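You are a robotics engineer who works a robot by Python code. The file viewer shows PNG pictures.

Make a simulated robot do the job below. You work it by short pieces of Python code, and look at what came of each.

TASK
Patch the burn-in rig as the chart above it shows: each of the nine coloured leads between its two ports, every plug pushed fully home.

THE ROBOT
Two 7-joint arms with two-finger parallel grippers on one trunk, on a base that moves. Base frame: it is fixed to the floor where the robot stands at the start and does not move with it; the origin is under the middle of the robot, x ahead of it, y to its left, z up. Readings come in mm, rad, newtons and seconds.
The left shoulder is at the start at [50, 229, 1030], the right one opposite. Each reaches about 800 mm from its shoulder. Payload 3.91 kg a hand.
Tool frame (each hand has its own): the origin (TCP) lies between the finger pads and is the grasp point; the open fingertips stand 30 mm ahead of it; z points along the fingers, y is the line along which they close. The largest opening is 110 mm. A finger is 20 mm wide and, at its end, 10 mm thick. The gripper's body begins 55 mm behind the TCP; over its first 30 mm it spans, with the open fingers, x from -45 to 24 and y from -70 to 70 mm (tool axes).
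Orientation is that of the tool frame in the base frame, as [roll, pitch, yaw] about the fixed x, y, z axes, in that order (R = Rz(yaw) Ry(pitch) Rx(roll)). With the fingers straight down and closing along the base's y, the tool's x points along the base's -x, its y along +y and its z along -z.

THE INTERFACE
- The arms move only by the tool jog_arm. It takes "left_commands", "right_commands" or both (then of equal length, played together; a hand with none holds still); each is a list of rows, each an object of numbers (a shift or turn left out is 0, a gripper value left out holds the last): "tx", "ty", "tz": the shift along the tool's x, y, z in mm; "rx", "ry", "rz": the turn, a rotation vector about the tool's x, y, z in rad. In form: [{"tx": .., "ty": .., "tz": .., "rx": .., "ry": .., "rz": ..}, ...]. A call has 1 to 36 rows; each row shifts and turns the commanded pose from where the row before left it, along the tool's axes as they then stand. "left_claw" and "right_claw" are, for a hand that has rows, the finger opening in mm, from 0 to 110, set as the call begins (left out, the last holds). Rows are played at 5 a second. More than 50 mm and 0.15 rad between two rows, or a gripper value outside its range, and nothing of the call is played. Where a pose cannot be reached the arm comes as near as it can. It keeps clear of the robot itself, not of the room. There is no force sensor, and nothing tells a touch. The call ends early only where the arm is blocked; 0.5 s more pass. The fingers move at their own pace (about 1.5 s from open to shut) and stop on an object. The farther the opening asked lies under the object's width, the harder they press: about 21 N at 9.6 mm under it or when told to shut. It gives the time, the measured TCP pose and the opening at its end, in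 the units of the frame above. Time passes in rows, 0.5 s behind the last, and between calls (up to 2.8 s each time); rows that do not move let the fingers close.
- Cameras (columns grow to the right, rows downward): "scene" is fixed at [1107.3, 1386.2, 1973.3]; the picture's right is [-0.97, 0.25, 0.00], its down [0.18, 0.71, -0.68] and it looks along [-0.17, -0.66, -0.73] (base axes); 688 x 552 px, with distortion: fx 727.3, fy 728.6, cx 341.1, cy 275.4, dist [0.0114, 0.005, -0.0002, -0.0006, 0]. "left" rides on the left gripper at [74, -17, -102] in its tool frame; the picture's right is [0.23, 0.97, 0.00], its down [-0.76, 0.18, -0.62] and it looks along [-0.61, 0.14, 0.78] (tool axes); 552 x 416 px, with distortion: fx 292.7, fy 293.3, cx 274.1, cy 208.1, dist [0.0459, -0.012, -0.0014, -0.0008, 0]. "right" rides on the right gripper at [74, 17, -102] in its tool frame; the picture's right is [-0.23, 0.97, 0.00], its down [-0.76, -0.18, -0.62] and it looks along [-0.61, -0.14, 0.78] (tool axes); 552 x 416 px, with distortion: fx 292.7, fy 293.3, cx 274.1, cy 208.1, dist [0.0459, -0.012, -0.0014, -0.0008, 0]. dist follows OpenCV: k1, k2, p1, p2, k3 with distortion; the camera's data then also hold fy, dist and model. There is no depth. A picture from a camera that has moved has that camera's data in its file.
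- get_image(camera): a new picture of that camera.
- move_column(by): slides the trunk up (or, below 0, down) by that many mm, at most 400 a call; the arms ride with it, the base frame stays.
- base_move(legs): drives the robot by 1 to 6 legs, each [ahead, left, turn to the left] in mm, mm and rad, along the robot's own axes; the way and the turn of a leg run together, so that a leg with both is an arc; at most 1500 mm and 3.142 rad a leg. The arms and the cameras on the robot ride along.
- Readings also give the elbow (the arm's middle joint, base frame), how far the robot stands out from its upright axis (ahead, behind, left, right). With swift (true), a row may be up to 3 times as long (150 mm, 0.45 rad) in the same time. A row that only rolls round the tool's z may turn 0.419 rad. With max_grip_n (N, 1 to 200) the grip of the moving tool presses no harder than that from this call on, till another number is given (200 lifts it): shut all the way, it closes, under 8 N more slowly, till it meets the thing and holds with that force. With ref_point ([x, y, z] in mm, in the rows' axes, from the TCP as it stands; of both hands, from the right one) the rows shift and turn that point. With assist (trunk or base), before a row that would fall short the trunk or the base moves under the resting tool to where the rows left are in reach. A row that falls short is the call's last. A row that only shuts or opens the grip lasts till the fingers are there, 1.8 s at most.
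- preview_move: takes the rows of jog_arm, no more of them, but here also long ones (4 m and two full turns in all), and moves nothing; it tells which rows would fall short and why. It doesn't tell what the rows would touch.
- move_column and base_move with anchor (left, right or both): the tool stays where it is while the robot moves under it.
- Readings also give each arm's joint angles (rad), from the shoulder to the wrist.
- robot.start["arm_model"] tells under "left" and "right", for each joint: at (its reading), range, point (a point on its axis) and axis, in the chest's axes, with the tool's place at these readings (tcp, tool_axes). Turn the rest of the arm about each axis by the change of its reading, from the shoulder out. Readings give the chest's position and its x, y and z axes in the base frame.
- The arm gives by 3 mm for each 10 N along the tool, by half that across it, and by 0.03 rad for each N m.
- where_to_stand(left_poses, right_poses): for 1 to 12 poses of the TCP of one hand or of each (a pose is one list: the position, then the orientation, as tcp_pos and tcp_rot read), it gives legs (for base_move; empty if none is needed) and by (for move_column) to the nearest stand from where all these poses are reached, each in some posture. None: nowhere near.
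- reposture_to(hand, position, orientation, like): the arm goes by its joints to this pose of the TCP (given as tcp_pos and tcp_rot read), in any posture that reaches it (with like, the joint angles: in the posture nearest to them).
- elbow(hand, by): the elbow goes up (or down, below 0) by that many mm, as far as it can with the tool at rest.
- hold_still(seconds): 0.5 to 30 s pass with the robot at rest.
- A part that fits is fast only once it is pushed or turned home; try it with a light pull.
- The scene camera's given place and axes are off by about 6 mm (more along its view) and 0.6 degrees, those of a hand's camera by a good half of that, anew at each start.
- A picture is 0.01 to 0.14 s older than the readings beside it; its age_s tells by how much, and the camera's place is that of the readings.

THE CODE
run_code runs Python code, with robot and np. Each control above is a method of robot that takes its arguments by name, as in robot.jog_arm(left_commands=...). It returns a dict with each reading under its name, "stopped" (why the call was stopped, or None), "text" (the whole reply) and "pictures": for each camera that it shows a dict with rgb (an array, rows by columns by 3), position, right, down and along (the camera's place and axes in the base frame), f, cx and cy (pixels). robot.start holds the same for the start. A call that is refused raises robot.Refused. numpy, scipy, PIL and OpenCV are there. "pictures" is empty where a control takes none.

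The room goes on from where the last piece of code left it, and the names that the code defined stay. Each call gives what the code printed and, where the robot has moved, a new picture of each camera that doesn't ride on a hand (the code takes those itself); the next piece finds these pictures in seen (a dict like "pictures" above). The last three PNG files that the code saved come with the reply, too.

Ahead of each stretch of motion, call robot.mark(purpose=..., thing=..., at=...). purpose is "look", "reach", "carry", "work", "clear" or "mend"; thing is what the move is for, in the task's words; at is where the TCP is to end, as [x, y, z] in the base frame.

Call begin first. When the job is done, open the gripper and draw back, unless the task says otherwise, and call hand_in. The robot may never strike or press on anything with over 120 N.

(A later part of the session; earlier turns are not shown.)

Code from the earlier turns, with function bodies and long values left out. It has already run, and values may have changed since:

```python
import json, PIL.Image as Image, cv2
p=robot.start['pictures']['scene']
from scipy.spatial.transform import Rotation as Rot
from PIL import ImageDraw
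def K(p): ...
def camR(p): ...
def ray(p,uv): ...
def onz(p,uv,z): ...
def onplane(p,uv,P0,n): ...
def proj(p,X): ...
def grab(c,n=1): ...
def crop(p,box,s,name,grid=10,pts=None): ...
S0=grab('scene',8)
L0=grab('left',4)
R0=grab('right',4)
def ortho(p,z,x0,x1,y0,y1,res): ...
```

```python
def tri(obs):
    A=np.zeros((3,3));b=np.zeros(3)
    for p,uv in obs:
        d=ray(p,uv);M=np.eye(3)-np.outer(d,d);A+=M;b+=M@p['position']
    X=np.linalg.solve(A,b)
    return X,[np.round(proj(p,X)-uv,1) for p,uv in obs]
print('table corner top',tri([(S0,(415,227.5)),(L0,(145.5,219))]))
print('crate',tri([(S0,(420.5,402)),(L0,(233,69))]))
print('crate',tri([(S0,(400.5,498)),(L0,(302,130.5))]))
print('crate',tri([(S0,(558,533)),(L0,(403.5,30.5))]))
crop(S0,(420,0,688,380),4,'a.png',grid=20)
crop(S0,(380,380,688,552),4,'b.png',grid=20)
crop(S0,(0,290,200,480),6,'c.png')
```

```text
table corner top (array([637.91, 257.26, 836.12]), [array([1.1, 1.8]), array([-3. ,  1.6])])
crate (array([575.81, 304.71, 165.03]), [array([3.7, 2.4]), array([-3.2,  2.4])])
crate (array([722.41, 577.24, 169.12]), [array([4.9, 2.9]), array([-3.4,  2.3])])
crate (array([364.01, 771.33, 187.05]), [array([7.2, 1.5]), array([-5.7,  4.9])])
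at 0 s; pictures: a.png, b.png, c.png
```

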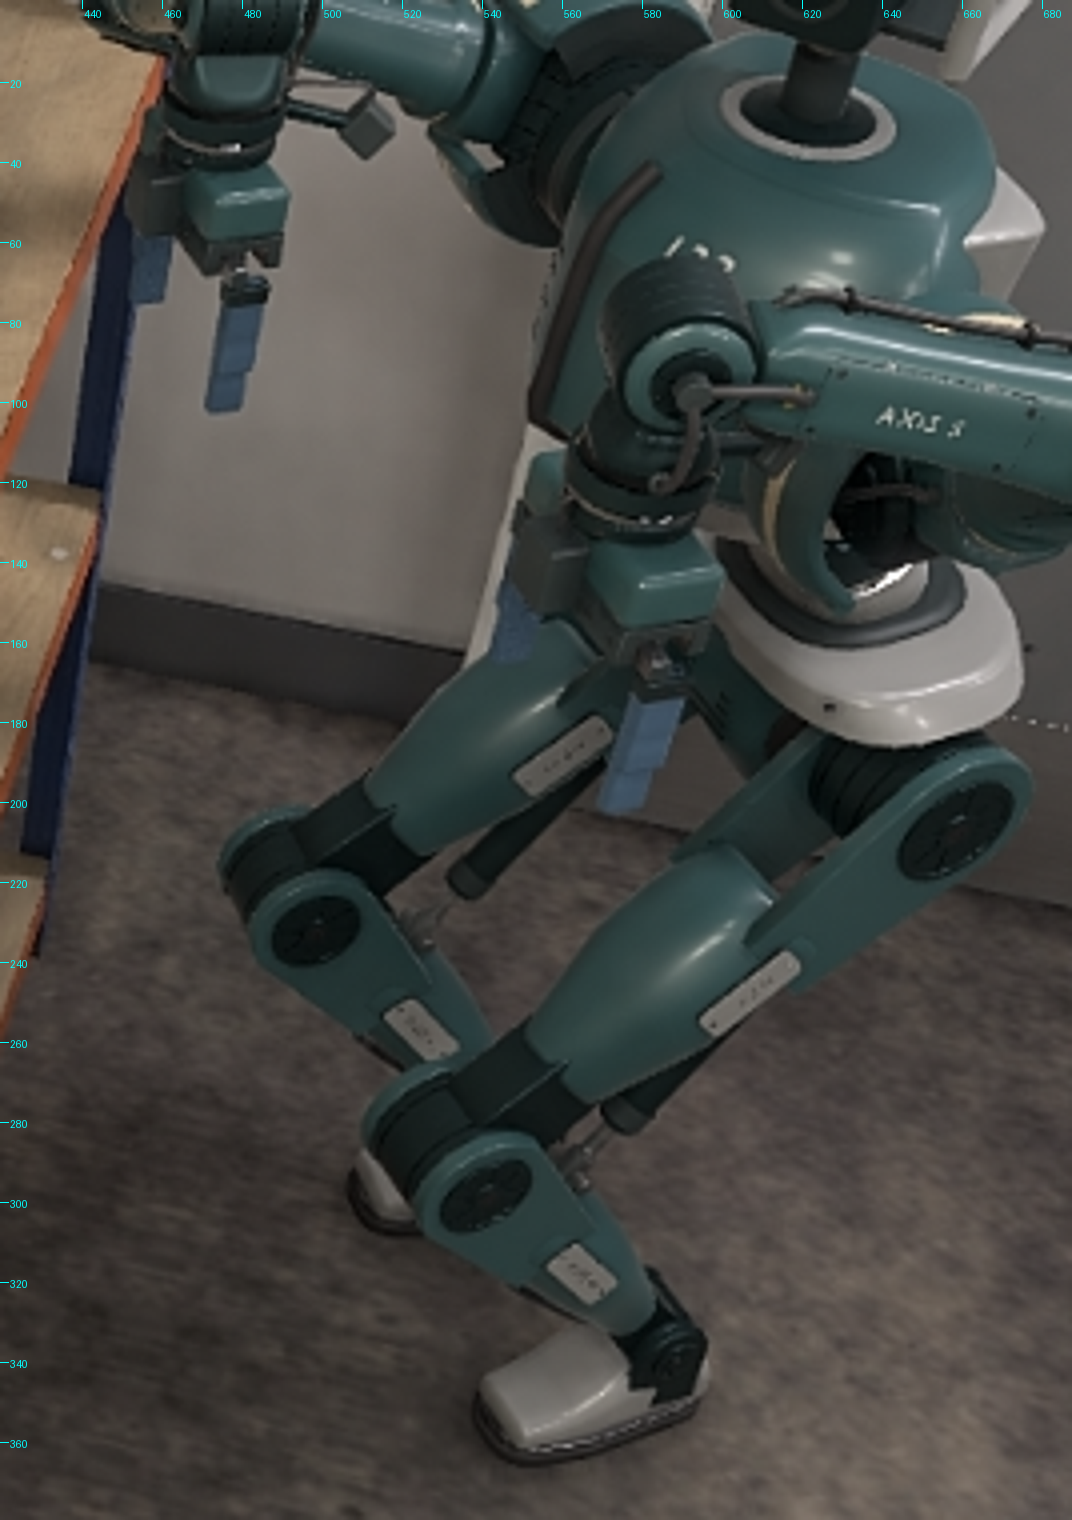

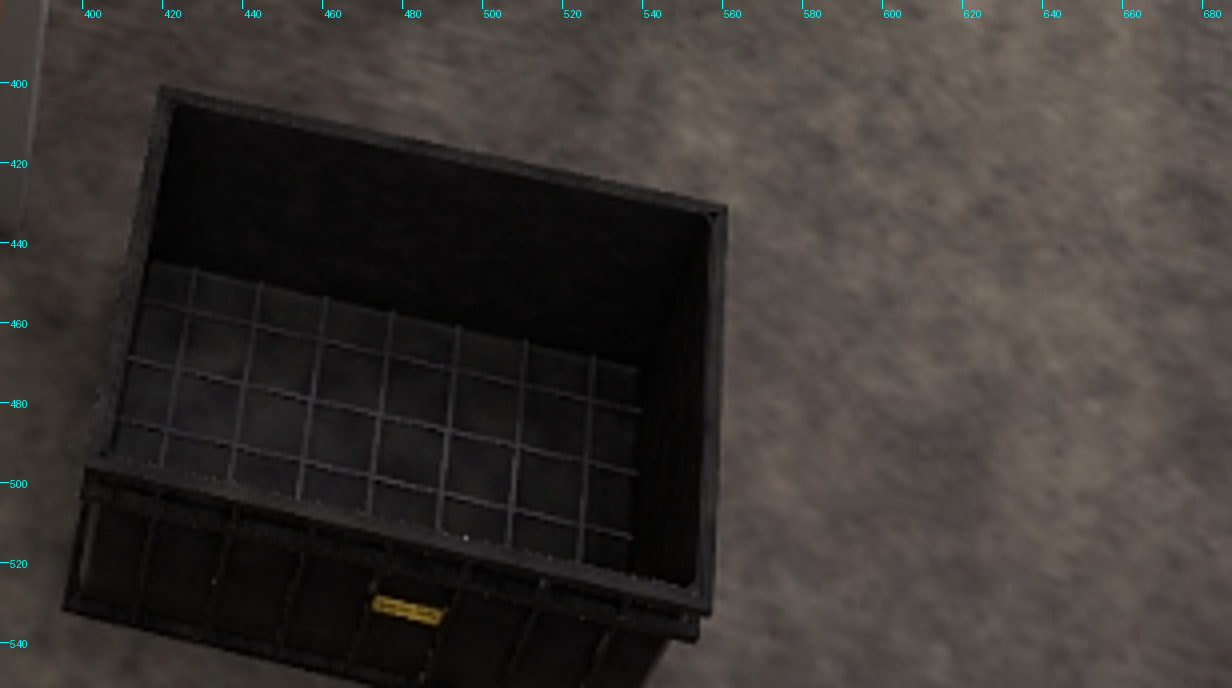

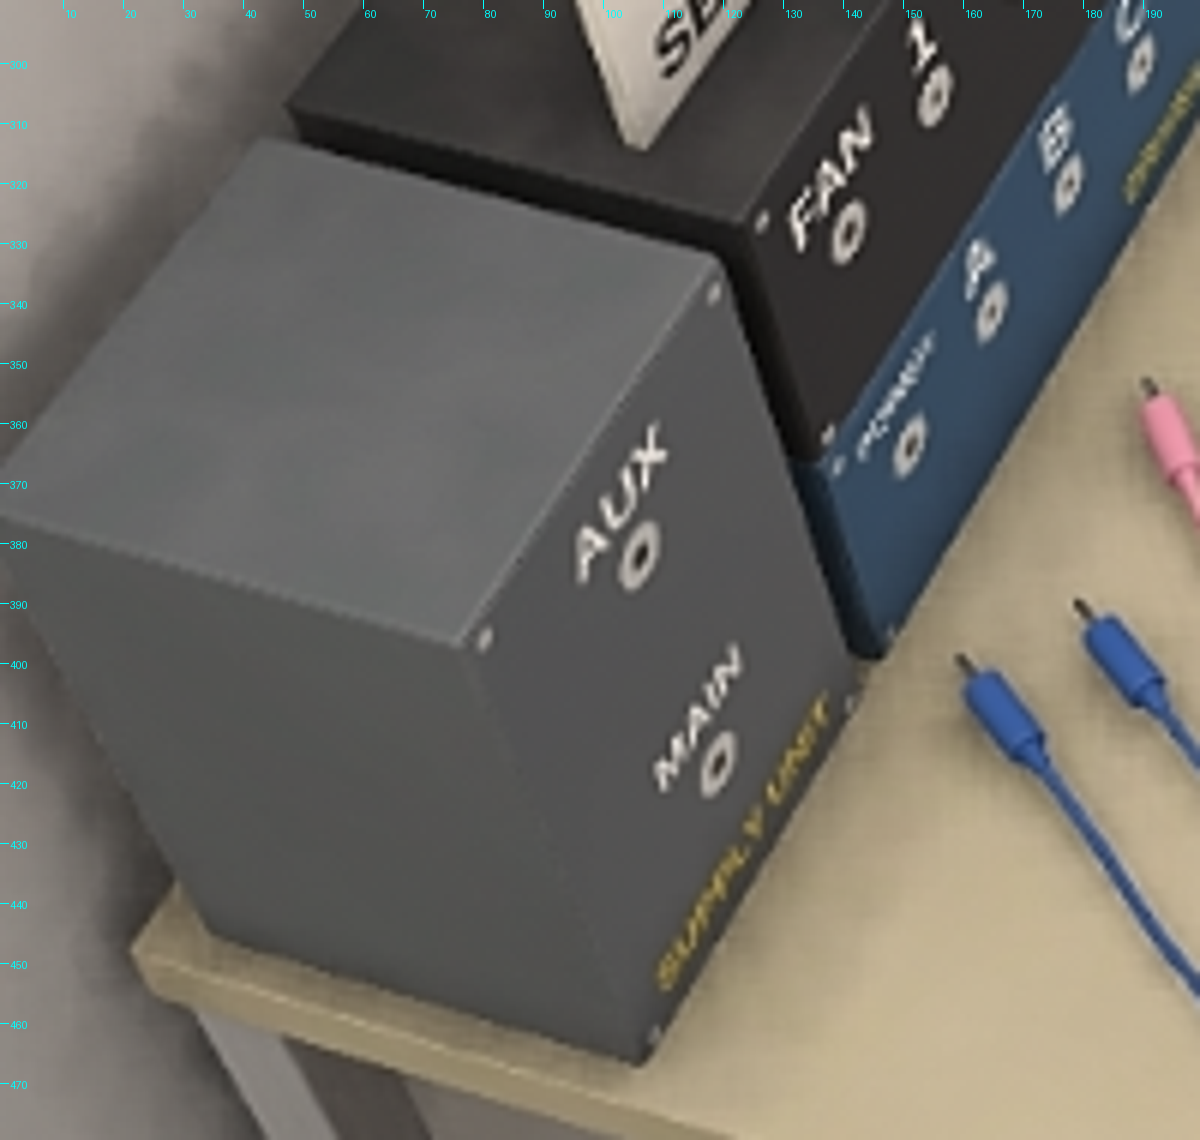

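```python
ZT=845.
c=onz(S0,[(310,537),(415,227.5),(265,195.5),(22,448)],ZT)
print(c)
U=c[0]-c[1];print(np.linalg.norm(U));U/=np.linalg.norm(U);V=np.array([U[1],-U[0],0]);O=c[1].copy();O[2]=0
print('heading',np.arctan2(V[1],V[0]),(c[3]-c[0])/np.linalg.norm(c[3]-c[0]),V)
def T(X): X=np.array(X,float)-O; return np.stack([X@U,X@V,X[...,2]],-1)
def B(t): t=np.array(t,float); return O+t[...,0:1]*U+t[...,1:2]*V+t[...,2:3]*np.array([0,0,1.])
print('table',T(c))
pb=onz(S0,[(106,466.5),(146,398.5),(243,232),(265,195.5)],ZT);print('panel foot',T(pb))
vp=T(pb)[:,1].mean()
ports_s=dict(AUX=(105.5,381.7),MAIN=(118.8,416.5),FAN=(140.3,327.8),p1=(154.7,305.3),p2=(168.5,283.5),p3=(181.7,262.8),p4=(194.2,243.5),p5=(206,225.3),p6=(217,208),SENSE=(228,191.7),POWER=(150.8,363.5),A=(164.2,341),B=(176.8,319.7),C=(189,299),D=(200.8,279.8),E=(212,261.8),F=(222.5,244.5),COUNT=(252.5,194.5))
PT={k:T(onplane(S0,v,B([0,vp,0]),V)) for k,v in ports_s.items()}
for k,v in PT.items(): print(k,v)
plugs_s=dict(purple1=((270,214.5),(283,217.5)),purple2=((261,225),(274,227.5)),green1=((254.5,276),(266,269)),green2=((265,284),(276,277)),red1=((324,317.5),(317.5,307)),red2=((341.5,311.5),(335,301)),black1=((370.5,258),(368,268)),black2=((387.5,261),(385,271)),yellow1=((218.5,314.5),(228,323)),yellow2=((234.5,305),(244,314)),pink1=((191.5,356),(196.5,367.5)),pink2=((211,349),(213.5,360.5)),blue1=((162,403),(170.5,414)),blue2=((182,394),(190.5,404.5)),white1=((255,391),(267,383)),white2=((268,399),(280,390.5)),orange1=((276,484),(279,468)),orange2=((298.5,488),(302,472)))
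PL={}
for k,(a,b) in plugs_s.items():
    a=T(onz(S0,a,ZT+7));b=T(onz(S0,b,ZT+7));d=a-b
    PL[k]=(a,np.arctan2(d[0],d[1]));print(k,a,round(np.linalg.norm(d),1),round(np.degrees(PL[k][1])))
print('crate',T([[575.8,304.7,0],[722,577,0],[364,771,0],[218,499,0]]),T(onz(S0,[(420.5,402),(400.5,498),(558,533),(561,431)],180)))
print('robot',T([0,0,0]),'wall',T(onz(L0,[(407,188),(551,98)],0)))
print('legs',T(onz(L0,[(222,75),(335,186)],0)))
def orthoT(p,z,u0,u1,v0,v1,res,name=None,step=50):
    us=np.arange(u1,u0,-res); vs=np.arange(v1,v0,-res)
    UU,VV=np.meshgrid(us,vs)
    P=B(np.c_[UU.ravel(),VV.ravel(),np.full(UU.size,z)])
    Xc=(P-p['position'])@camR(p)
    uv=proj(p,P).astype(np.float32)
    uv[(Xc[:,2]<1)|(np.hypot(Xc[:,0],Xc[:,1])/np.maximum(Xc[:,2],1)>1.3)]=-10
    im=Image.fromarray(cv2.remap(p['rgb'],uv[:,0].reshape(UU.shape),uv[:,1].reshape(UU.shape),cv2.INTER_CUBIC)); d=ImageDraw.Draw(im)
    for u in range(int(np.ceil(u0/step)*step),int(u1),step):
        for v in range(int(np.ceil(v0/step)*step),int(v1),step):
            x=(u1-u)/res;y=(v1-v)/res; d.line([x-2,y,x+2,y],fill=(0,200,200));d.line([x,y-2,x,y+2],fill=(0,200,200))
        d.text(((u1-u)/res,2),f'u{u}',fill=(0,255,255))
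    for v in range(int(np.ceil(v0/step)*step),int(v1),step): d.text((2,(v1-v)/res),f'v{v}',fill=(0,255,255))
    if name: im.save(name)
    return im
orthoT(S0,ZT+4,-30,780,-30,420,0.55,'a.png')
```

```text
[[1032.17  900.09  845.  ]
 [ 642.02  259.75  845.  ]
 [ 950.98   65.38  845.  ]
 [1480.28  619.47  845.  ]]
749.8362460958325
heading -0.5472290471306591 [ 0.85 -0.53  0.  ] [ 0.85 -0.52  0.  ]
table [[749.84   0.   845.  ]
 [  0.     0.   845.  ]
 [ -5.22 364.98 845.  ]
 [743.36 528.68 845.  ]]
panel foot [[733.23 371.8  845.  ]
 [590.01 370.42 845.  ]
 [126.56 367.55 845.  ]
 [ -5.22 364.98 845.  ]]
AUX [ 666.27  368.69 1003.75]
MAIN [668.05 368.69 903.81]
FAN [ 548.7   368.69 1001.72]
p1 [ 495.07  368.69 1001.13]
p2 [ 440.52  368.69 1000.96]
p3 [ 385.48  368.69 1000.47]
p4 [330.68 368.69 999.35]
p5 [276.14 368.69 998.19]
p6 [222.42 368.69 997.75]
SENSE [166.58 368.69 995.09]
POWER [550.86 368.69 902.08]
A [496.97 368.69 901.87]
B [443.42 368.69 901.94]
C [388.78 368.69 902.16]
D [333.78 368.69 900.57]
E [278.99 368.69 898.47]
F [224.7  368.69 897.36]
COUNT [ 53.57 368.69 895.21]
purple1 [ 61.2  326.83 852.  ] 32.0 -2
purple2 [100.13 333.84 852.  ] 31.0 1
green1 [251.57 290.04 852.  ] 30.6 59
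green2 [266.58 260.64 852.  ] 29.5 59
red1 [317.54 114.89 852.  ] 30.9 133
red2 [292.33  85.84 852.  ] 31.1 132
black1 [129.32  69.52 852.  ] 30.5 -85
black2 [127.46  32.09 852.  ] 30.4 -86
yellow1 [371.41 320.41 852.  ] 30.8 -29
yellow2 [338.72 299.33 852.  ] 32.1 -31
pink1 [481.94 328.44 852.  ] 30.0 -47
pink2 [455.74 299.56 852.  ] 28.6 -57
blue1 [594.19 334.73 852.  ] 30.1 -34
blue2 [566.06 308.45 852.  ] 29.4 -33
white1 [521.4  182.87 852.  ] 27.3 57
white2 [530.79 153.82 852.  ] 27.8 58
orange1 [683.45  81.68 852.  ] 29.4 100
orange2 [679.41  43.47 852.  ] 29.3 98
crate [[   3.93  -79.94    0.  ]
 [ 312.54  -96.77    0.  ]
 [ 291.93 -503.43    0.  ]
 [ -16.31 -486.58    0.  ]] [[   8.85  -68.78  180.  ]
 [ 314.23  -82.98  180.  ]
 [ 290.02 -487.17  180.  ]
 [ -11.79 -467.97  180.  ]]
robot [-555.88 -413.11    0.  ] wall [[ 961.84 -228.2     0.  ]
 [ 973.44 -826.77    0.  ]]
legs [[  3.07  -4.34   0.  ]
 [704.25   7.67   0.  ]]
at 0 s; pictures: a.png
```

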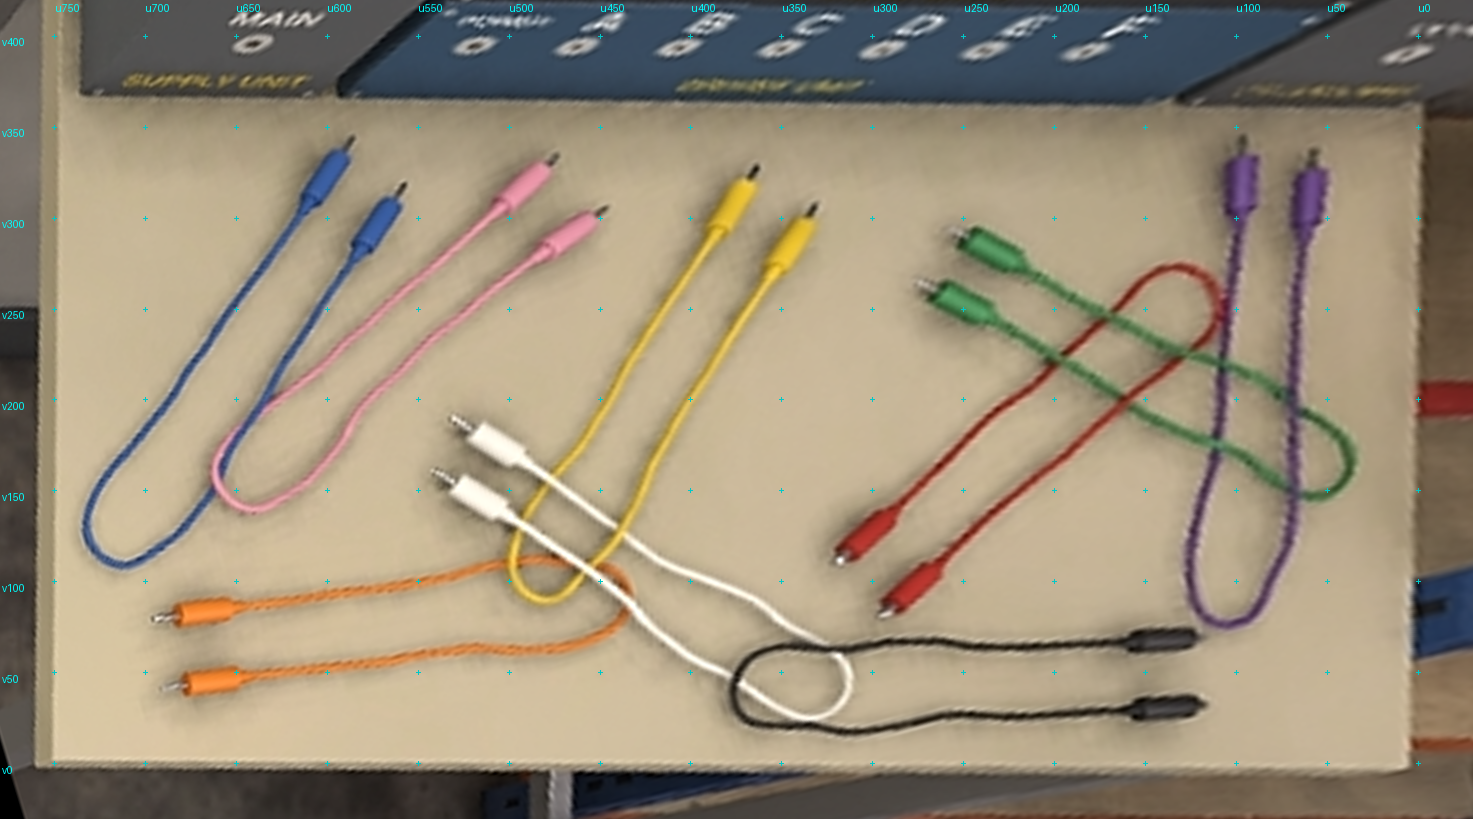

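```python
from scipy.optimize import least_squares
AM=robot.start['arm_model']
def fk(side,q,full=False):
    m=AM[side];R=np.eye(3);t=np.zeros(3);pts=[]
    for i in range(7):
        p=np.array(m['point'][i]);a=np.array(m['axis'][i]);a=a/np.linalg.norm(a)
        pts.append(R@p+t)
        r=Rot.from_rotvec(a*(q[i]-m['at'][i])).as_matrix()
        t=R@(p-r@p)+t;R=R@r
    P=R@np.array(m['tcp'])+t;Rt=R@np.array(m['tool_axes']).T
    return (P,Rt,np.array(pts)) if full else (P,Rt)
def ik(side,P,R,q0,w=2.0):
    rg=np.array(AM[side]['range']);lo=rg[:,0]+.03;hi=rg[:,1]-.03
    q0=np.clip(q0,lo+1e-3,hi-1e-3)
    def f(q):
        p,r=fk(side,q);return np.r_[p-P,300*Rot.from_matrix(r@R.T).as_rotvec(),w*(q-q0)]
    s=least_squares(f,q0,bounds=(lo,hi),max_nfev=60)
    return s.x,np.linalg.norm(s.fun[:6])
Z=np.array([0,0,1.])
TH=np.radians(35)
def Rtool(yaw,th=None):
    # plug direction: yaw to the left of V ; tool leaning forward by th
    th=TH if th is None else th
    d=np.cos(yaw)*V+np.sin(yaw)*U
    z=np.sin(th)*d-np.cos(th)*Z; x=-np.cos(th)*d-np.sin(th)*Z
    return np.array([x,np.cross(z,x),z]).T
def dirv(yaw): return np.cos(yaw)*V+np.sin(yaw)*U
def test(ur,vr,zc,hd=0,side='right',pr=True):
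    C=B([ur,vr,zc]);f=dirv(hd);Rc=np.array([f,np.cross(Z,f),Z]).T
    out={}
    qn=np.array([0.5,0.5,-0.3,1.2,0,0,0.])
    for k,(a,y) in list(PL.items())[::2]+[(k,(PT[k],0)) for k in ('AUX','MAIN','POWER','C','F','COUNT','SENSE','p3')]:
        P=B(a)-30.7*dirv(y)+24.3*Z
        best=None
        for s in ([0.5,0.5,-0.3,1.2,0,0,0.],[1.2,.6,-1,1.3,-1,1,-1.5],[1.2,.6,-1,1.3,-1,1,1.],[.8,.9,-.5,1.3,1.5,-1,0]):
            q,e=ik(side,Rc.T@(P-C),Rc.T@Rtool(y),np.array(s))
            if best is None or e<best[1]-.5: best=(q,e)
        q,e=best;p,r,pts=fk(side,q,True)
        if pr: print(k,round(e,1),q,'wrist dist',round(np.linalg.norm(pts[5]-pts[1])),'elbow',T(Rc@pts[3]+C).round())
for zc in (1150,1230):
    print(zc);test(550,-210,zc)
```

```text
1150
purple1 0.0 [ 0.18  1.03 -0.07  1.63  0.97 -1.12  0.13] wrist dist 447 elbow [  56. -111.  995.]
green1 0.0 [ 0.37  0.92 -0.26  1.68  1.4  -1.35 -0.78] wrist dist 438 elbow [ 77. -73. 978.]
red1 0.0 [ 0.85  1.12 -1.06  1.83 -1.29  1.58  1.45] wrist dist 403 elbow [  50.  -39. 1058.]
black1 0.0 [ 0.03 -0.37  0.42  2.42 -0.87 -1.75  0.57] wrist dist 252 elbow [ 426. -132.  859.]
yellow1 0.0 [ 0.3  -0.28 -0.17  1.87 -0.59 -1.67  0.48] wrist dist 395 elbow [409. -54. 871.]
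pink1 0.0 [ 0.52 -0.37 -0.45  1.43 -0.7  -1.85  1.12] wrist dist 488 elbow [442.  -2. 911.]
blue1 0.1 [ 0.72 -0.37 -0.78  1.18 -0.34 -1.82  1.31] wrist dist 529 elbow [447.  38. 946.]
white1 0.0 [ 0.49  0.61 -0.84  2.23  0.77 -1.37  0.13] wrist dist 304 elbow [155. -24. 925.]
orange1 0.0 [ 0.72  0.22 -1.15  1.98  1.01 -1.4  -0.32] wrist dist 369 elbow [272.  47. 924.]
AUX 0.0 [ 1.07 -0.37 -0.76  1.23  0.07 -1.81  0.84] wrist dist 521 elbow [ 446.   96. 1027.]
MAIN 0.0 [ 0.84 -0.37 -0.76  1.2  -0.1  -1.62  0.82] wrist dist 525 elbow [446.  60. 971.]
POWER 0.0 [ 0.59 -0.28 -0.47  1.58 -0.26 -1.69  0.45] wrist dist 457 elbow [415.  19. 915.]
C 0.0 [ 0.55  0.15 -0.34  1.84  0.12 -1.74  0.37] wrist dist 401 elbow [282.  17. 898.]
F 0.0 [ 0.51  0.68 -0.27  1.81  0.62 -1.5   0.36] wrist dist 407 elbow [130. -24. 946.]
COUNT 0.0 [ 0.46  0.94 -0.12  1.48  0.95 -1.27 -0.01] wrist dist 478 elbow [ 72. -60. 994.]
SENSE 0.0 [ 0.72  0.84 -0.23  1.76  0.84 -1.63  0.29] wrist dist 419 elbow [  94.   -7. 1004.]
p3 0.0 [ 0.79  0.16 -0.34  1.87  0.22 -1.98  0.4 ] wrist dist 396 elbow [279.  72. 947.]
1230
purple1 0.0 [ 0.15  0.94 -0.15  1.5   0.9  -0.94  0.07] wrist dist 475 elbow [  73. -113. 1049.]
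green1 0.0 [ 0.29  0.83 -0.29  1.54  1.34 -1.23 -0.93] wrist dist 466 elbow [  97.  -81. 1030.]
red1 0.1 [ 0.79  1.05 -1.18  1.7  -1.37  1.43  1.32] wrist dist 433 elbow [  61.  -34. 1115.]
black1 0.0 [-0.14 -0.37  0.43  2.25 -0.75 -1.53  0.8 ] wrist dist 298 elbow [ 426. -181.  938.]
yellow1 0.0 [ 0.19 -0.24 -0.16  1.73 -0.57 -1.45  0.59] wrist dist 426 elbow [398. -85. 939.]
pink1 0.0 [ 0.42 -0.37 -0.41  1.28 -0.73 -1.63  1.22] wrist dist 513 elbow [441. -25. 977.]
blue1 0.1 [ 0.64 -0.37 -0.79  1.02 -0.39 -1.61  1.39] wrist dist 553 elbow [ 447.   20. 1010.]
white1 0.0 [ 0.34  0.6  -0.88  2.08  0.64 -1.17  0.02] wrist dist 343 elbow [159. -61. 984.]
orange1 0.0 [ 0.56  0.23 -1.18  1.84  0.91 -1.27 -0.49] wrist dist 401 elbow [267.  10. 976.]
AUX 0.0 [ 0.87 -0.37 -0.76  1.22 -0.08 -1.67  0.82] wrist dist 522 elbow [ 446.   67. 1059.]
MAIN 0.0 [ 0.71 -0.37 -0.76  1.1  -0.2  -1.43  0.84] wrist dist 541 elbow [ 446.   35. 1023.]
POWER 0.0 [ 0.45 -0.28 -0.44  1.49 -0.33 -1.47  0.45] wrist dist 475 elbow [416. -16. 972.]
C 0.0 [ 0.4   0.14 -0.35  1.75  0.06 -1.51  0.36] wrist dist 422 elbow [284. -22. 954.]
F 0.0 [ 0.37  0.62 -0.28  1.72  0.52 -1.3   0.32] wrist dist 429 elbow [ 144.  -50. 1000.]
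COUNT 0.0 [ 0.37  0.87 -0.15  1.37  0.91 -1.09 -0.06] wrist dist 497 elbow [  86.  -69. 1049.]
SENSE 0.0 [ 0.52  0.83 -0.23  1.75  0.78 -1.44  0.29] wrist dist 422 elbow [  95.  -37. 1055.]
p3 0.0 [ 0.59  0.16 -0.34  1.86  0.14 -1.78  0.37] wrist dist 397 elbow [280.  26. 985.]
at 0 s; pictures: none, as the robot has not moved
```

```python
print('post',T(onz(L0,[(197,69),(206,76)],0)),T(onz(R0,[(340,63)],0)))
print('right hand corners',T([[440,-62,1140],[461,8,1140],[460,8,1260]]))
def rpy(R): return Rot.from_matrix(R).as_euler('xyz')
def Rm(e): return Rot.from_euler('xyz',e).as_matrix()
Rd=Rm([np.pi,0,np.pi])
for yaw in (95,):
  for P in ([250,300,-410],[220,300,-430]):
    Rp=Rot.from_euler('z',yaw,degrees=True).as_matrix()@Rd
    for s in ([-.5,.2,0,1.9,0,1.3,0],[-.5,.2,0,1.9,3.,-1.4,2],[-.5,.2,0,1.9,0,-1.3,0],[-.5,.3,0,1.9,2.7,1.4,2]):
        q,e=ik('left',np.array(P),Rp,np.array(s));print(P,round(e,1),q,fk('left',q,True)[2][3])
```

```text
post [[-74.95  44.77   0.  ]
 [-37.24  40.91   0.  ]] [[-49.32  37.92   0.  ]]
right hand corners [[-379.88   -5.1  1140.  ]
 [-309.18  -23.59 1140.  ]
 [-309.7   -24.45 1260.  ]]
[250, 300, -410] 14.4 [-0.15 -0.37  0.49  2.21  2.83  1.9  -2.14] [  25.18  125.2  -291.77]
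[250, 300, -410] 0.1 [-0.35  0.86 -0.22  2.23  0.67 -1.55  2.27] [  -2.54  461.79 -198.93]
[250, 300, -410] 0.0 [-0.18 -0.36  0.5   2.23 -0.23 -1.88  1.01] [  14.13  127.87 -291.57]
[250, 300, -410] 17.1 [ 1.59 -0.37  2.54  2.2   2.23  0.86  2.72] [343.3  127.02  -9.64]
[220, 300, -430] 30.0 [-0.25 -0.37  0.45  2.21  2.83  1.83 -2.09] [  -4.95  124.51 -287.37]
[220, 300, -430] 0.1 [-0.5   0.82 -0.17  2.24  0.58 -1.49  2.23] [ -35.77  452.4  -198.14]
[220, 300, -430] 0.0 [-0.3  -0.37  0.51  2.24 -0.16 -1.78  1.02] [ -20.8   125.55 -284.27]
[220, 300, -430] 17.1 [ 1.48 -0.37  2.54  2.22  2.36  0.93  2.63] [340.18 127.02 -43.76]
at 0 s; pictures: none, as the robot has not moved
```

```python
Rp=Rot.from_euler('z',95,degrees=True).as_matrix()@Rd
Pp=np.array([230,295,-450.])
for s in ([-.4,.2,0,2.1,0.2,-1.7,1.6],):
    q,e=ik('left',Pp,Rp,np.array(s));print(round(e,1),q,fk('left',q,True)[2][3])
qpark=q
q0=np.array(robot.start['left_joint angles'])
for t in np.linspace(0,1,9):
    p,r,pts=fk('left',q0+(q-q0)*t,True);print(p,pts[3],r[:,2])
```

```text
0.0 [-0.47  0.19  0.13  2.16  0.23 -1.7   1.66] [ -69.92  289.64 -280.12]
[373.2  404.36  49.49] [ 89.6  481.84 176.14] [ 0.  0. -1.]
[371.13 453.92 -32.38] [ 86.5  518.27 107.29] [-0.02  0.   -1.  ]
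[ 360.22  481.59 -119.88] [ 76.03 536.89  32.44] [-0.05  0.01 -1.  ]
[ 342.26  487.16 -206.16] [ 58.53 536.52 -43.37] [-0.06  0.01 -1.  ]
[ 319.61  472.32 -285.06] [  35.17  517.2  -115.08] [-0.06  0.   -1.  ]
[ 294.92  440.51 -351.51] [   7.93  480.11 -178.03] [-0.06  0.   -1.  ]
[ 270.64  396.53 -402.  ] [ -20.65  427.54 -228.29] [-0.04 -0.   -1.  ]
[ 248.68  346.07 -434.79] [ -47.61  362.71 -262.9 ] [-0.02 -0.01 -1.  ]
[ 230.  295. -450.] [ -69.92  289.64 -280.12] [-0.  0. -1.]
at 0 s; pictures: none, as the robot has not moved
```

```python
def show(r):
    print({k:r[k] for k in r if k not in('text','pictures')})
robot.mark(purpose="reach",thing="burn-in rig",at=[416,8,1270])
r=robot.move_column(by=210);show(r)
C=np.array(r['chest position'])
robot.mark(purpose="clear",thing="left arm, out of the way of the wall",at=list(C+Pp))
r=robot.reposture_to(hand='left',position=list(C+Pp),orientation=list(rpy(Rp)),like=list(qpark));show(r)
L1=grab('left',3)
orthoT(L1,0,-700,1200,-1700,100,2,'a.png',step=200)
Image.fromarray(L1['rgb']).save('b.png')
```

```text
{'stopped': 'the arm was blocked; the commanded pose is now the measured one', 't': 2.5, 'left_tcp_pos': [373.7, 404.9, 1229.3], 'left_tcp_rot': [-3.14, 0.001, -3.14], 'left_width': 110.2, 'left_joint angles': [-0.119, 2.178, 0.429, 1.649, 2.206, -1.758, 0.312], 'left_elbow': [89.1, 479.6, 1354.8], 'right_tcp_pos': [415.8, 9.0, 1209.5], 'right_tcp_rot': [-3.141, -0.001, 3.139], 'right_width': 110.1, 'right_joint angles': [1.888, 0.143, -1.241, 1.4, -1.299, 1.981, -1.775], 'right_elbow': [341.0, -255.6, 1276.9], 'trunk travel left (down, up)': [-394.0, 109.0], 'robot x, y, heading': [0.9, 1.1, -0.001], 'stands out': [461.0, 295.0, 549.0, 321.0], 'chest position': [-0.2, -0.7, 1173.0], 'chest axes': [[1.0, 0.0, 0.0], [0.0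, 1.0, 0.0001], [0.0, -0.0001, 1.0]]}
{'stopped': None, 't': 6.8, 'left_tcp_pos': [229.5, 293.8, 723.2], 'left_tcp_rot': [3.138, -0.002, -1.484], 'left_width': 110.2, 'left_joint angles': [-0.471, 0.202, 0.122, 2.157, 0.239, -1.7, 1.669], 'left_elbow': [-71.8, 293.2, 897.1], 'right_tcp_pos': [415.3, 8.7, 1209.1], 'right_tcp_rot': [3.141, -0.006, -3.139], 'right_width': 110.1, 'right_joint angles': [1.883, 0.143, -1.241, 1.401, -1.299, 1.979, -1.775], 'right_elbow': [342.1, -253.6, 1276.0], 'trunk travel left (down, up)': [-394.0, 109.0], 'robot x, y, heading': [0.9, 1.1, -0.001], 'stands out': [461.0, 295.0, 347.0, 320.0], 'chest position': [-0.2, 0.1, 1174.1], 'chest axes': [[1.0, 0.0, 0.0005], [0.0, 1.0, 0.0], [-0.0005, 0.0, 1.0]]}
at 7 s; pictures: scene, a.png, b.png
```

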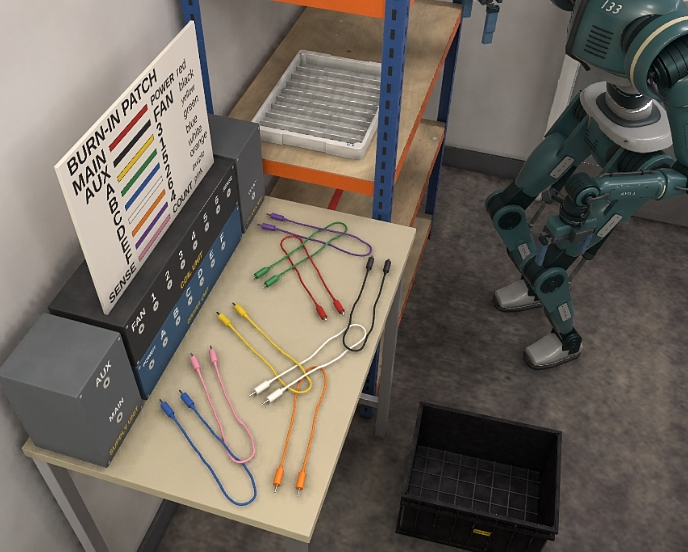

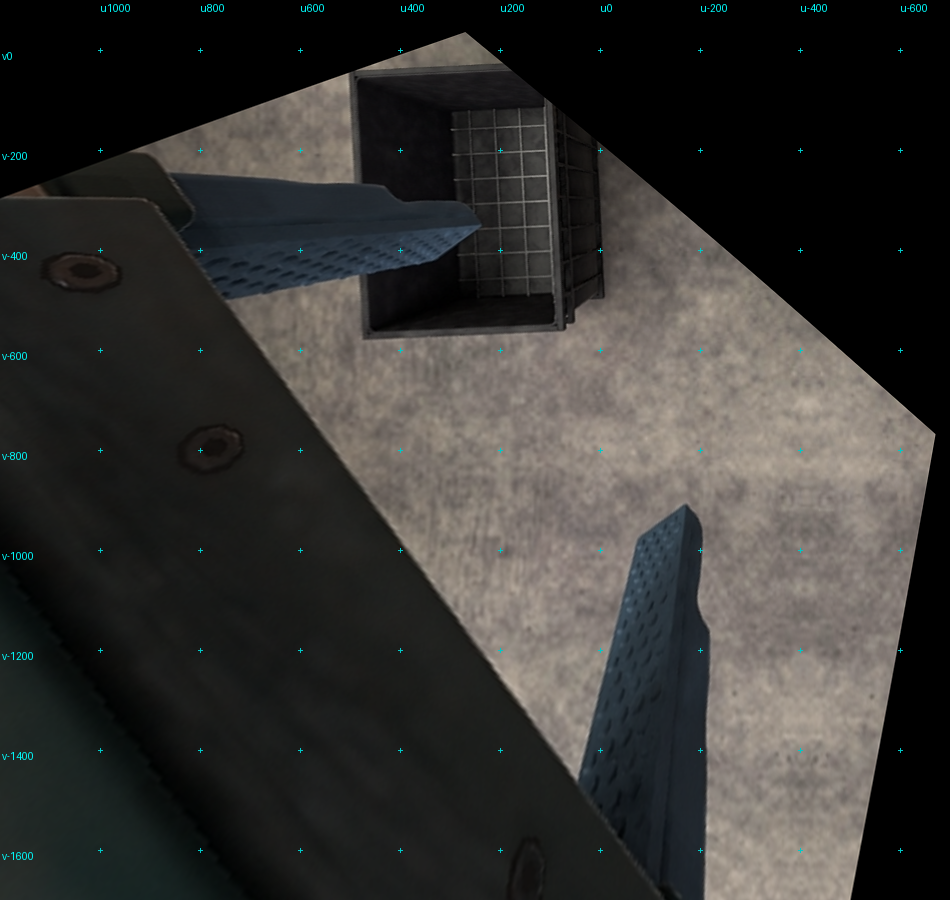

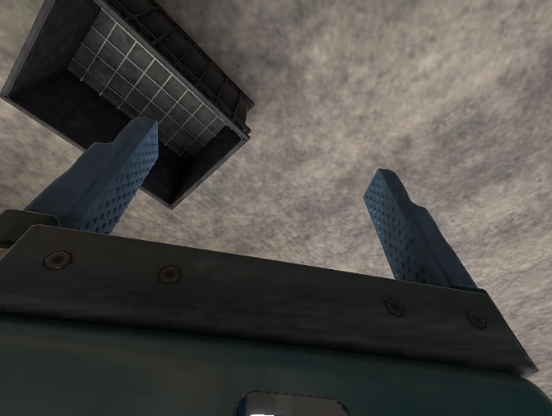

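```python
robot.mark(purpose="reach",thing="burn-in rig",at=list(B([543,205,1209])))
r=robot.base_move(legs=[[-190,600,-0.547]]);show(r)
x,y,h=r['robot x, y, heading'];print(T([x,y,0]))
L1=grab('left',3)
orthoT(L1,0,-300,1500,-1700,100,2,'a.png',step=200)
Image.fromarray(grab('right',3)['rgb']).save('b.png')
```

```text
{'stopped': 'stopped in leg 1: the robot was blocked; the commanded pose is now the measured one', 't': 14.9, 'left_tcp_pos': [258.6, 581.7, 722.4], 'left_tcp_rot': [3.138, -0.001, -1.82], 'left_width': 110.2, 'left_joint angles': [-0.471, 0.202, 0.122, 2.157, 0.239, -1.698, 1.669], 'left_elbow': [-24.6, 679.3, 896.8], 'right_tcp_pos': [341.9, 251.6, 1211.0], 'right_tcp_rot': [3.14, -0.004, 2.809], 'right_width': 110.1, 'right_joint angles': [1.887, 0.143, -1.241, 1.401, -1.299, 1.979, -1.773], 'right_elbow': [185.4, 28.0, 1275.1], 'trunk travel left (down, up)': [-394.0, 109.0], 'robot x, y, heading': [-54.6, 377.5, -0.329], 'stands out': [461.0, 295.0, 347.0, 320.0], 'chest position': [-54.6, 378.5, 1173.8], 'chest axes': [[0.9448, -0.3276, 0.0002], [0.3276, 0.9448, 0.0], [-0.0002, 0.0001, 1.0]], 'stopped in leg 1': 'the robot was blocked; the commanded pose is now the measured one'}
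[-261.91 -656.16    0.  ]
at 15 s; pictures: scene, a.png, b.png
```

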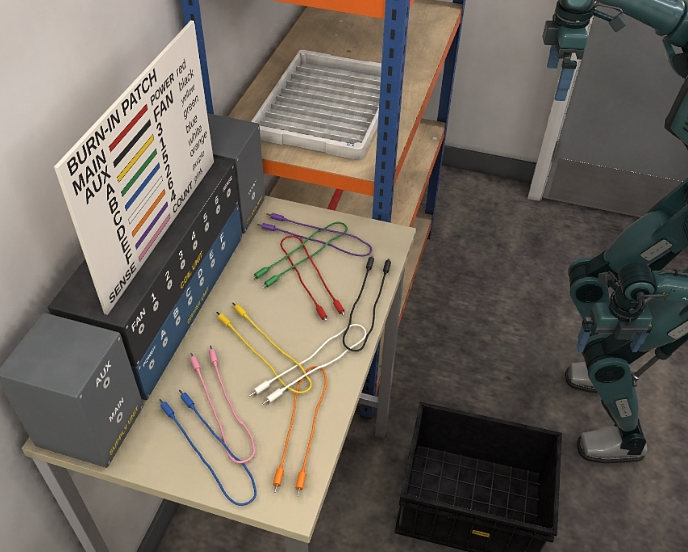

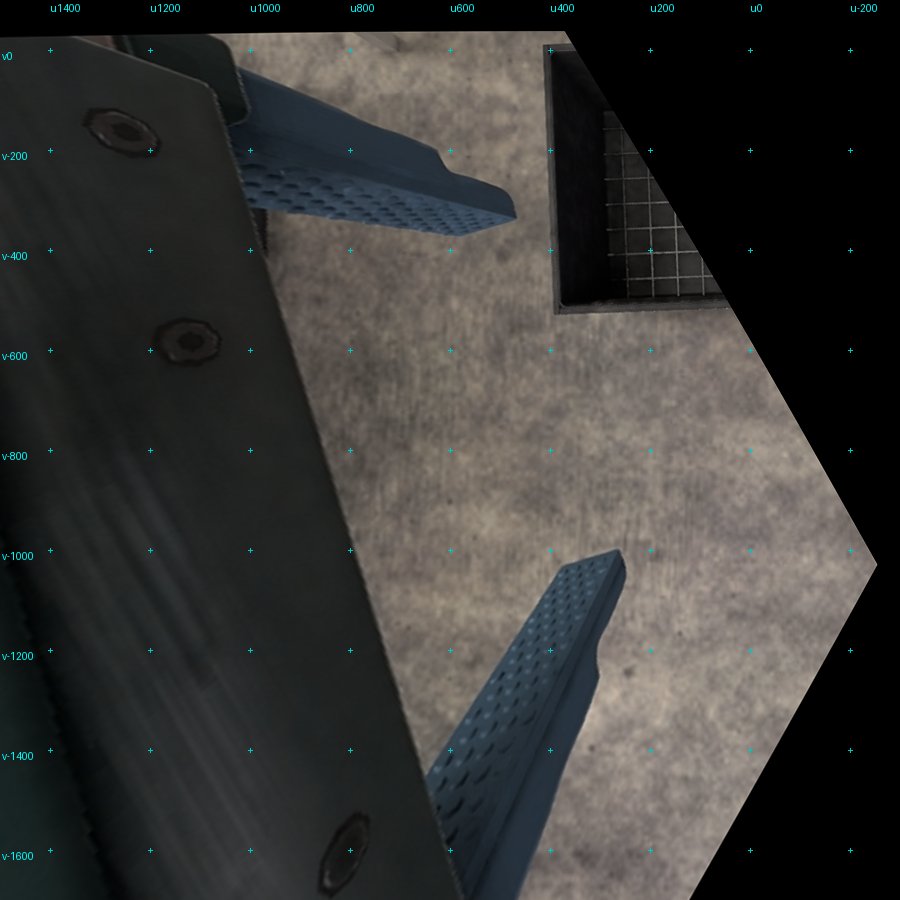

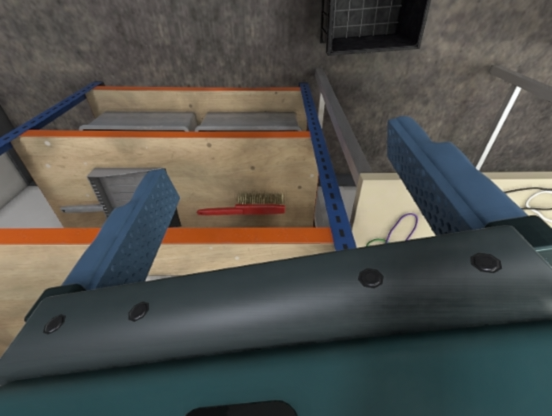

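```python
S1=grab('scene',6)
a=crop(S0,(380,300,688,552),3,None,grid=20);b=crop(S1,(380,300,688,552),3,None,grid=20)
def hcat(ims,name=None):
    W=sum(i.size[0] for i in ims);H=max(i.size[1] for i in ims);o=Image.new('RGB',(W,H));x=0
    for i in ims:o.paste(i,(x,0));x+=i.size[0]
    if name:o.save(name)
    return o
hcat([a,b],'a.png')
d=np.clip(np.abs(S1['f32']-S0['f32'])*6,0,255).astype(np.uint8);Image.fromarray(d).resize((1376,1104)).save('b.png')
orthoT(S1,0,-700,500,-1000,100,1.2,'c.png',step=100)
print(r['text'])
```

```text
t: 14.9
left_tcp_pos: [258.6, 581.7, 722.4]
left_tcp_rot: [3.138, -0.001, -1.82]
left_width: 110.2
left_joint angles: [-0.471, 0.202, 0.122, 2.157, 0.239, -1.698, 1.669]
left_elbow: [-24.6, 679.3, 896.8]
right_tcp_pos: [341.9, 251.6, 1211.0]
right_tcp_rot: [3.14, -0.004, 2.809]
right_width: 110.1
right_joint angles: [1.887, 0.143, -1.241, 1.401, -1.299, 1.979, -1.773]
right_elbow: [185.4, 28.0, 1275.1]
trunk travel left (down, up): [-394.0, 109.0]
robot x, y, heading: [-54.6, 377.5, -0.329]
stands out: [461.0, 295.0, 347.0, 320.0]
chest position: [-54.6, 378.5, 1173.8]
chest axes: [[0.9448, -0.3276, 0.0002], [0.3276, 0.9448, 0.0], [-0.0002, 0.0001, 1.0]]
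stopped in leg 1: the robot was blocked; the commanded pose is now the measured one
at 15 s; pictures: a.png, b.png, c.png
```

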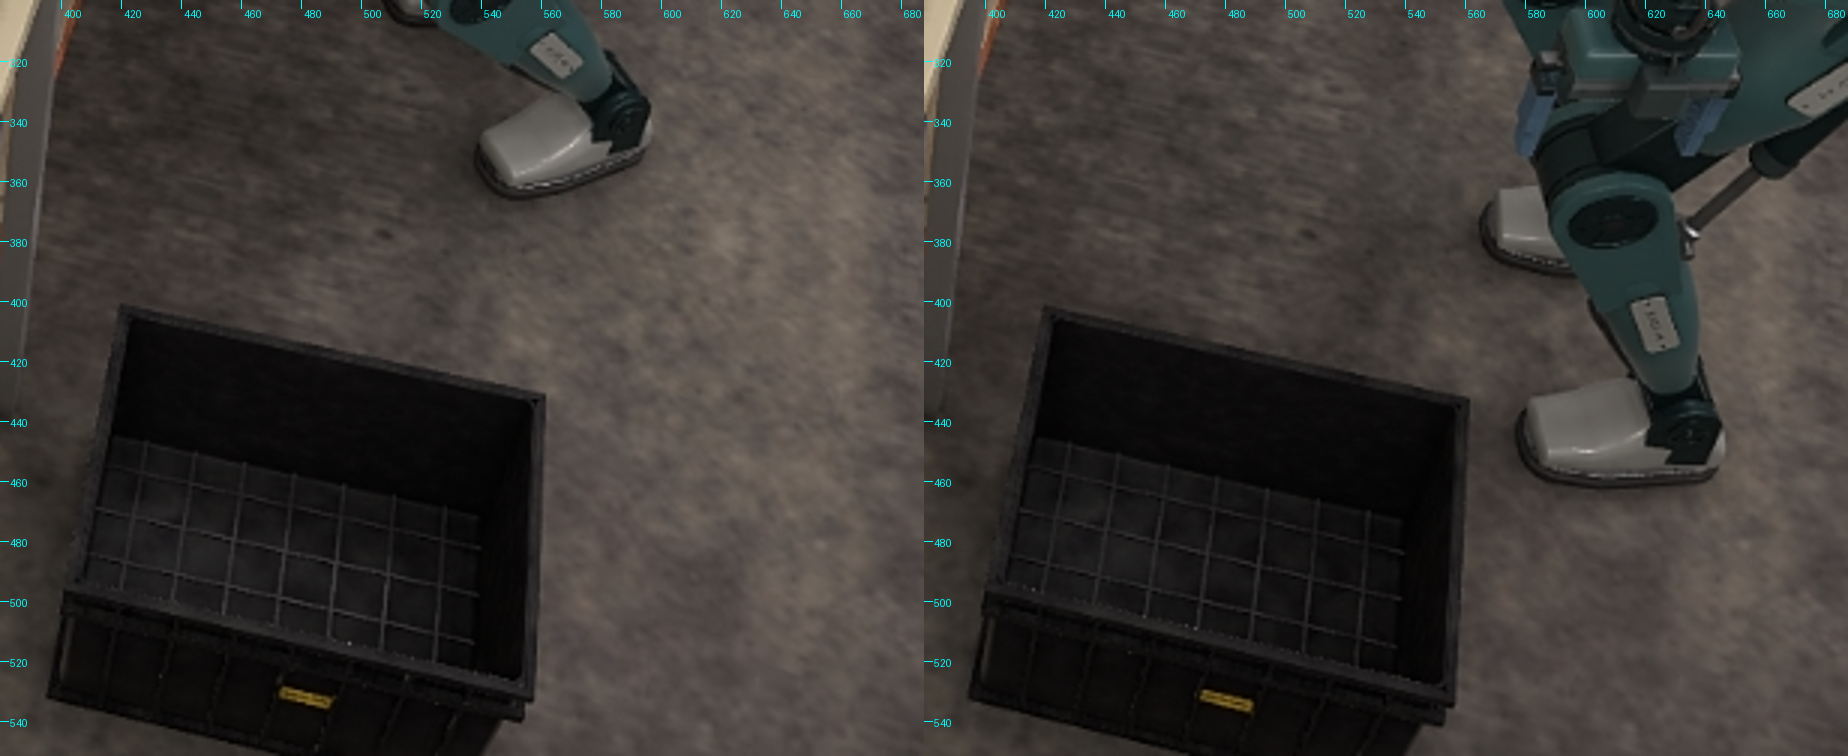

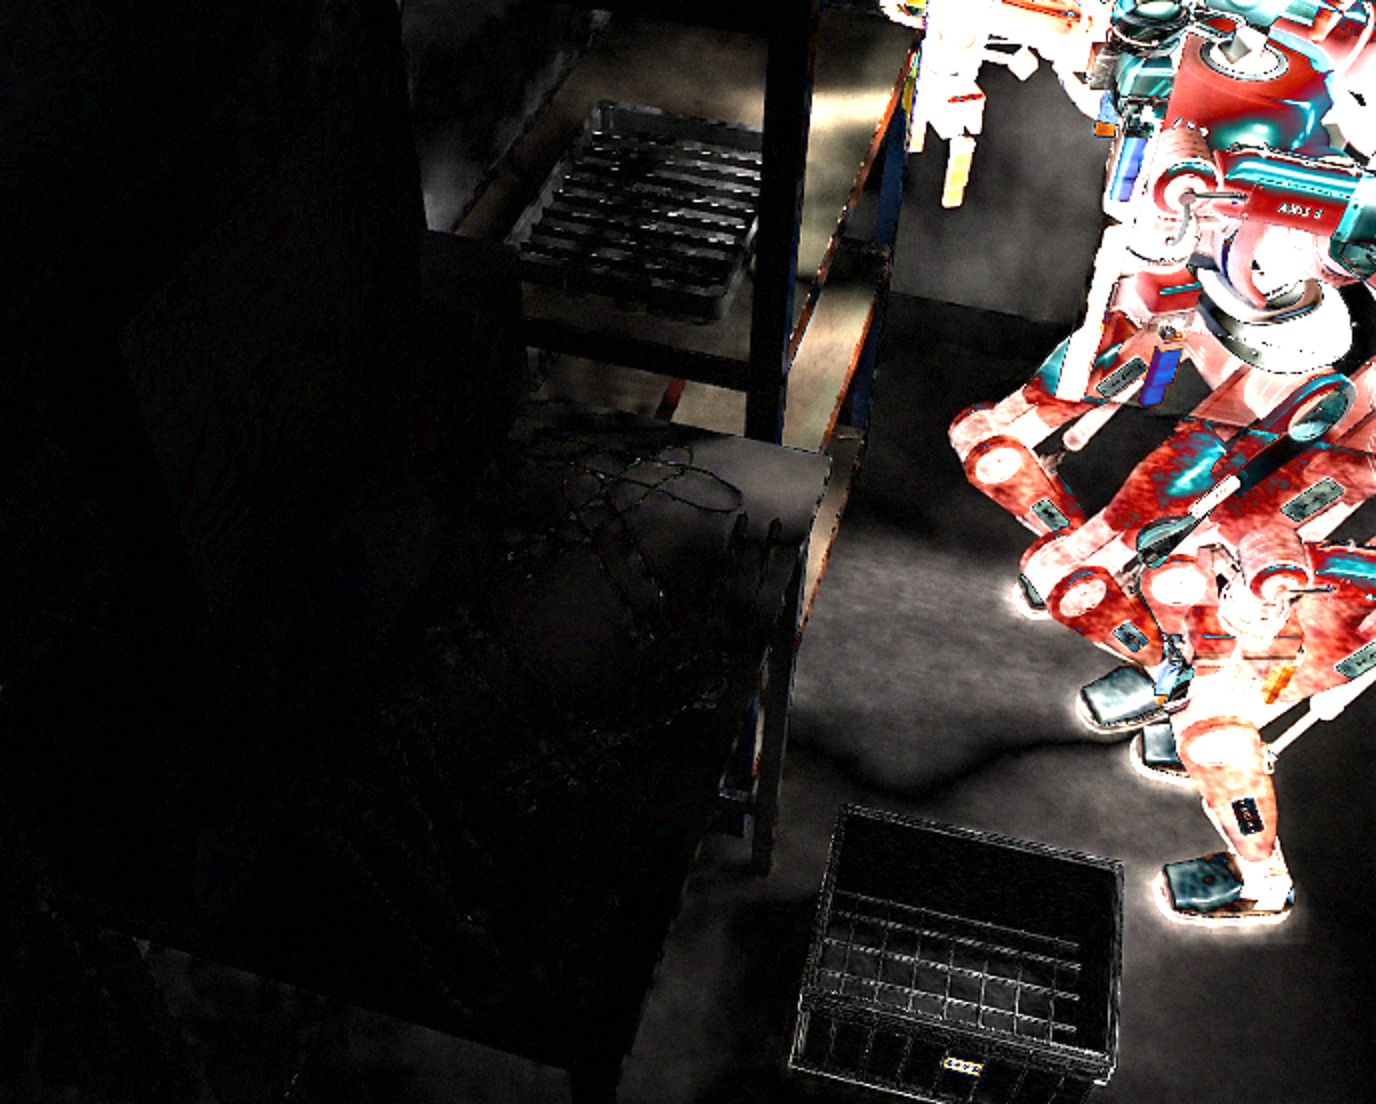

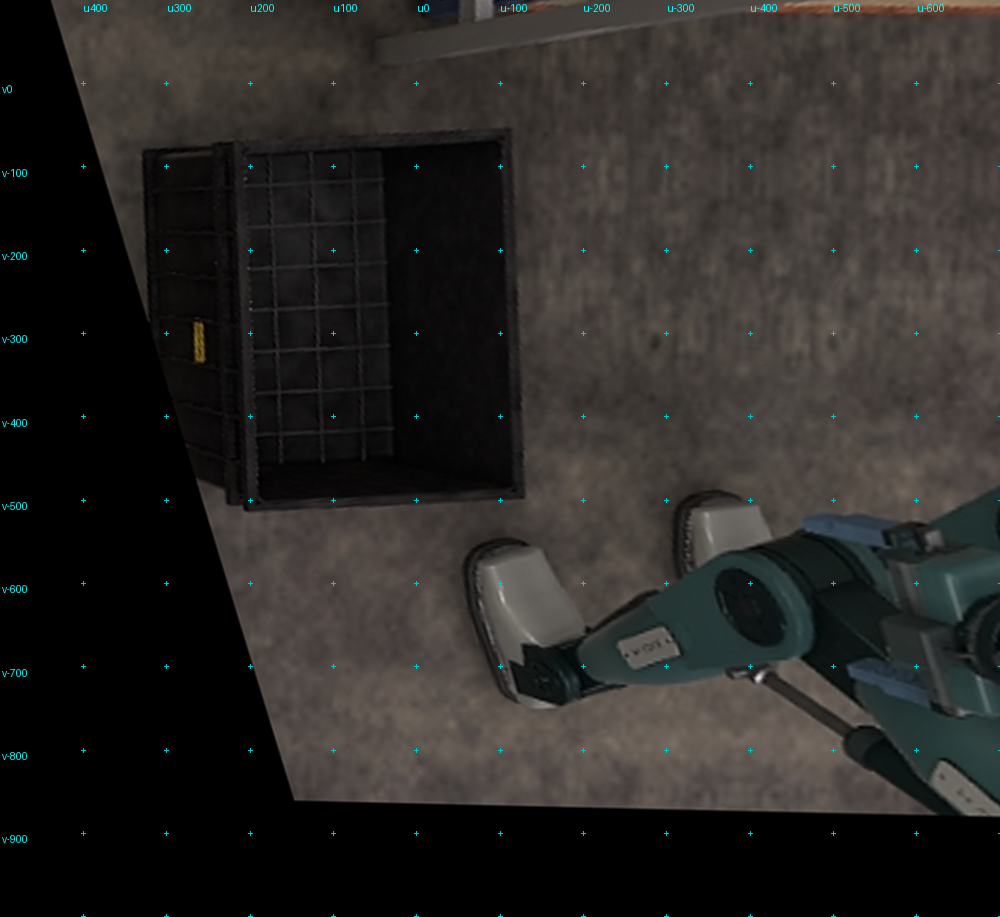

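```python
def shift(a,b,box):
    x0,y0,x1,y1=box
    A=a['f32'].mean(2).astype(np.float32);Bb=b['f32'].mean(2).astype(np.float32)
    A=A-cv2.GaussianBlur(A,(0,0),3);Bb=Bb-cv2.GaussianBlur(Bb,(0,0),3)
    yy,xx=np.mgrid[y0:y1,x0:x1].astype(np.float32)
    from scipy.ndimage import map_coordinates
    f=lambda p:(map_coordinates(Bb,[yy+p[1],xx+p[0]],order=3)*p[2]-A[y0:y1,x0:x1]).ravel()
    return least_squares(f,[.1,.3,1],diff_step=None,x_scale=1,jac='3-point',method='trf').x if False else least_squares(lambda p:f(p).astype(float),[.1,.3,1],diff_step=1e-1).x
for box,z in (((415,450,455,485),5),((495,470,538,512),5),((468,525,495,540),120),((545,425,562,445),180),((415,399,432,412),180)):
    s=shift(S0,S1,box);c0=np.array([(box[0]+box[2])/2,(box[1]+box[3])/2])
    print(s,T(onz(S0,c0,z)),T(onz(S0,c0+s[:2],z))-T(onz(S0,c0,z)))
L2=L1
print(T(onz(L0,[(233,69),(302,130.5),(403.5,30.5)],175)))
```

```text
[-0.36  0.64  1.03] [ 103.94 -148.15    5.  ] [2.36 0.59 0.  ]
[-0.52  1.21  1.16] [ 108.78 -389.68    5.  ] [4.2  0.95 0.  ]
[-1.12  0.98  0.94] [ 316.38 -305.31  120.  ] [3.47 2.39 0.  ]
[-0.31  1.39  1.31] [   7.3  -449.04  180.  ] [4.74 0.39 0.  ]
[-0.15  0.47  1.  ] [ 18.   -79.69 180.  ] [1.7  0.07 0.  ]
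[[   6.12  -95.26  175.  ]
 [ 312.82 -112.62  175.  ]
 [ 297.7  -523.16  175.  ]]
at 15 s; pictures: none, as the robot has not moved
```

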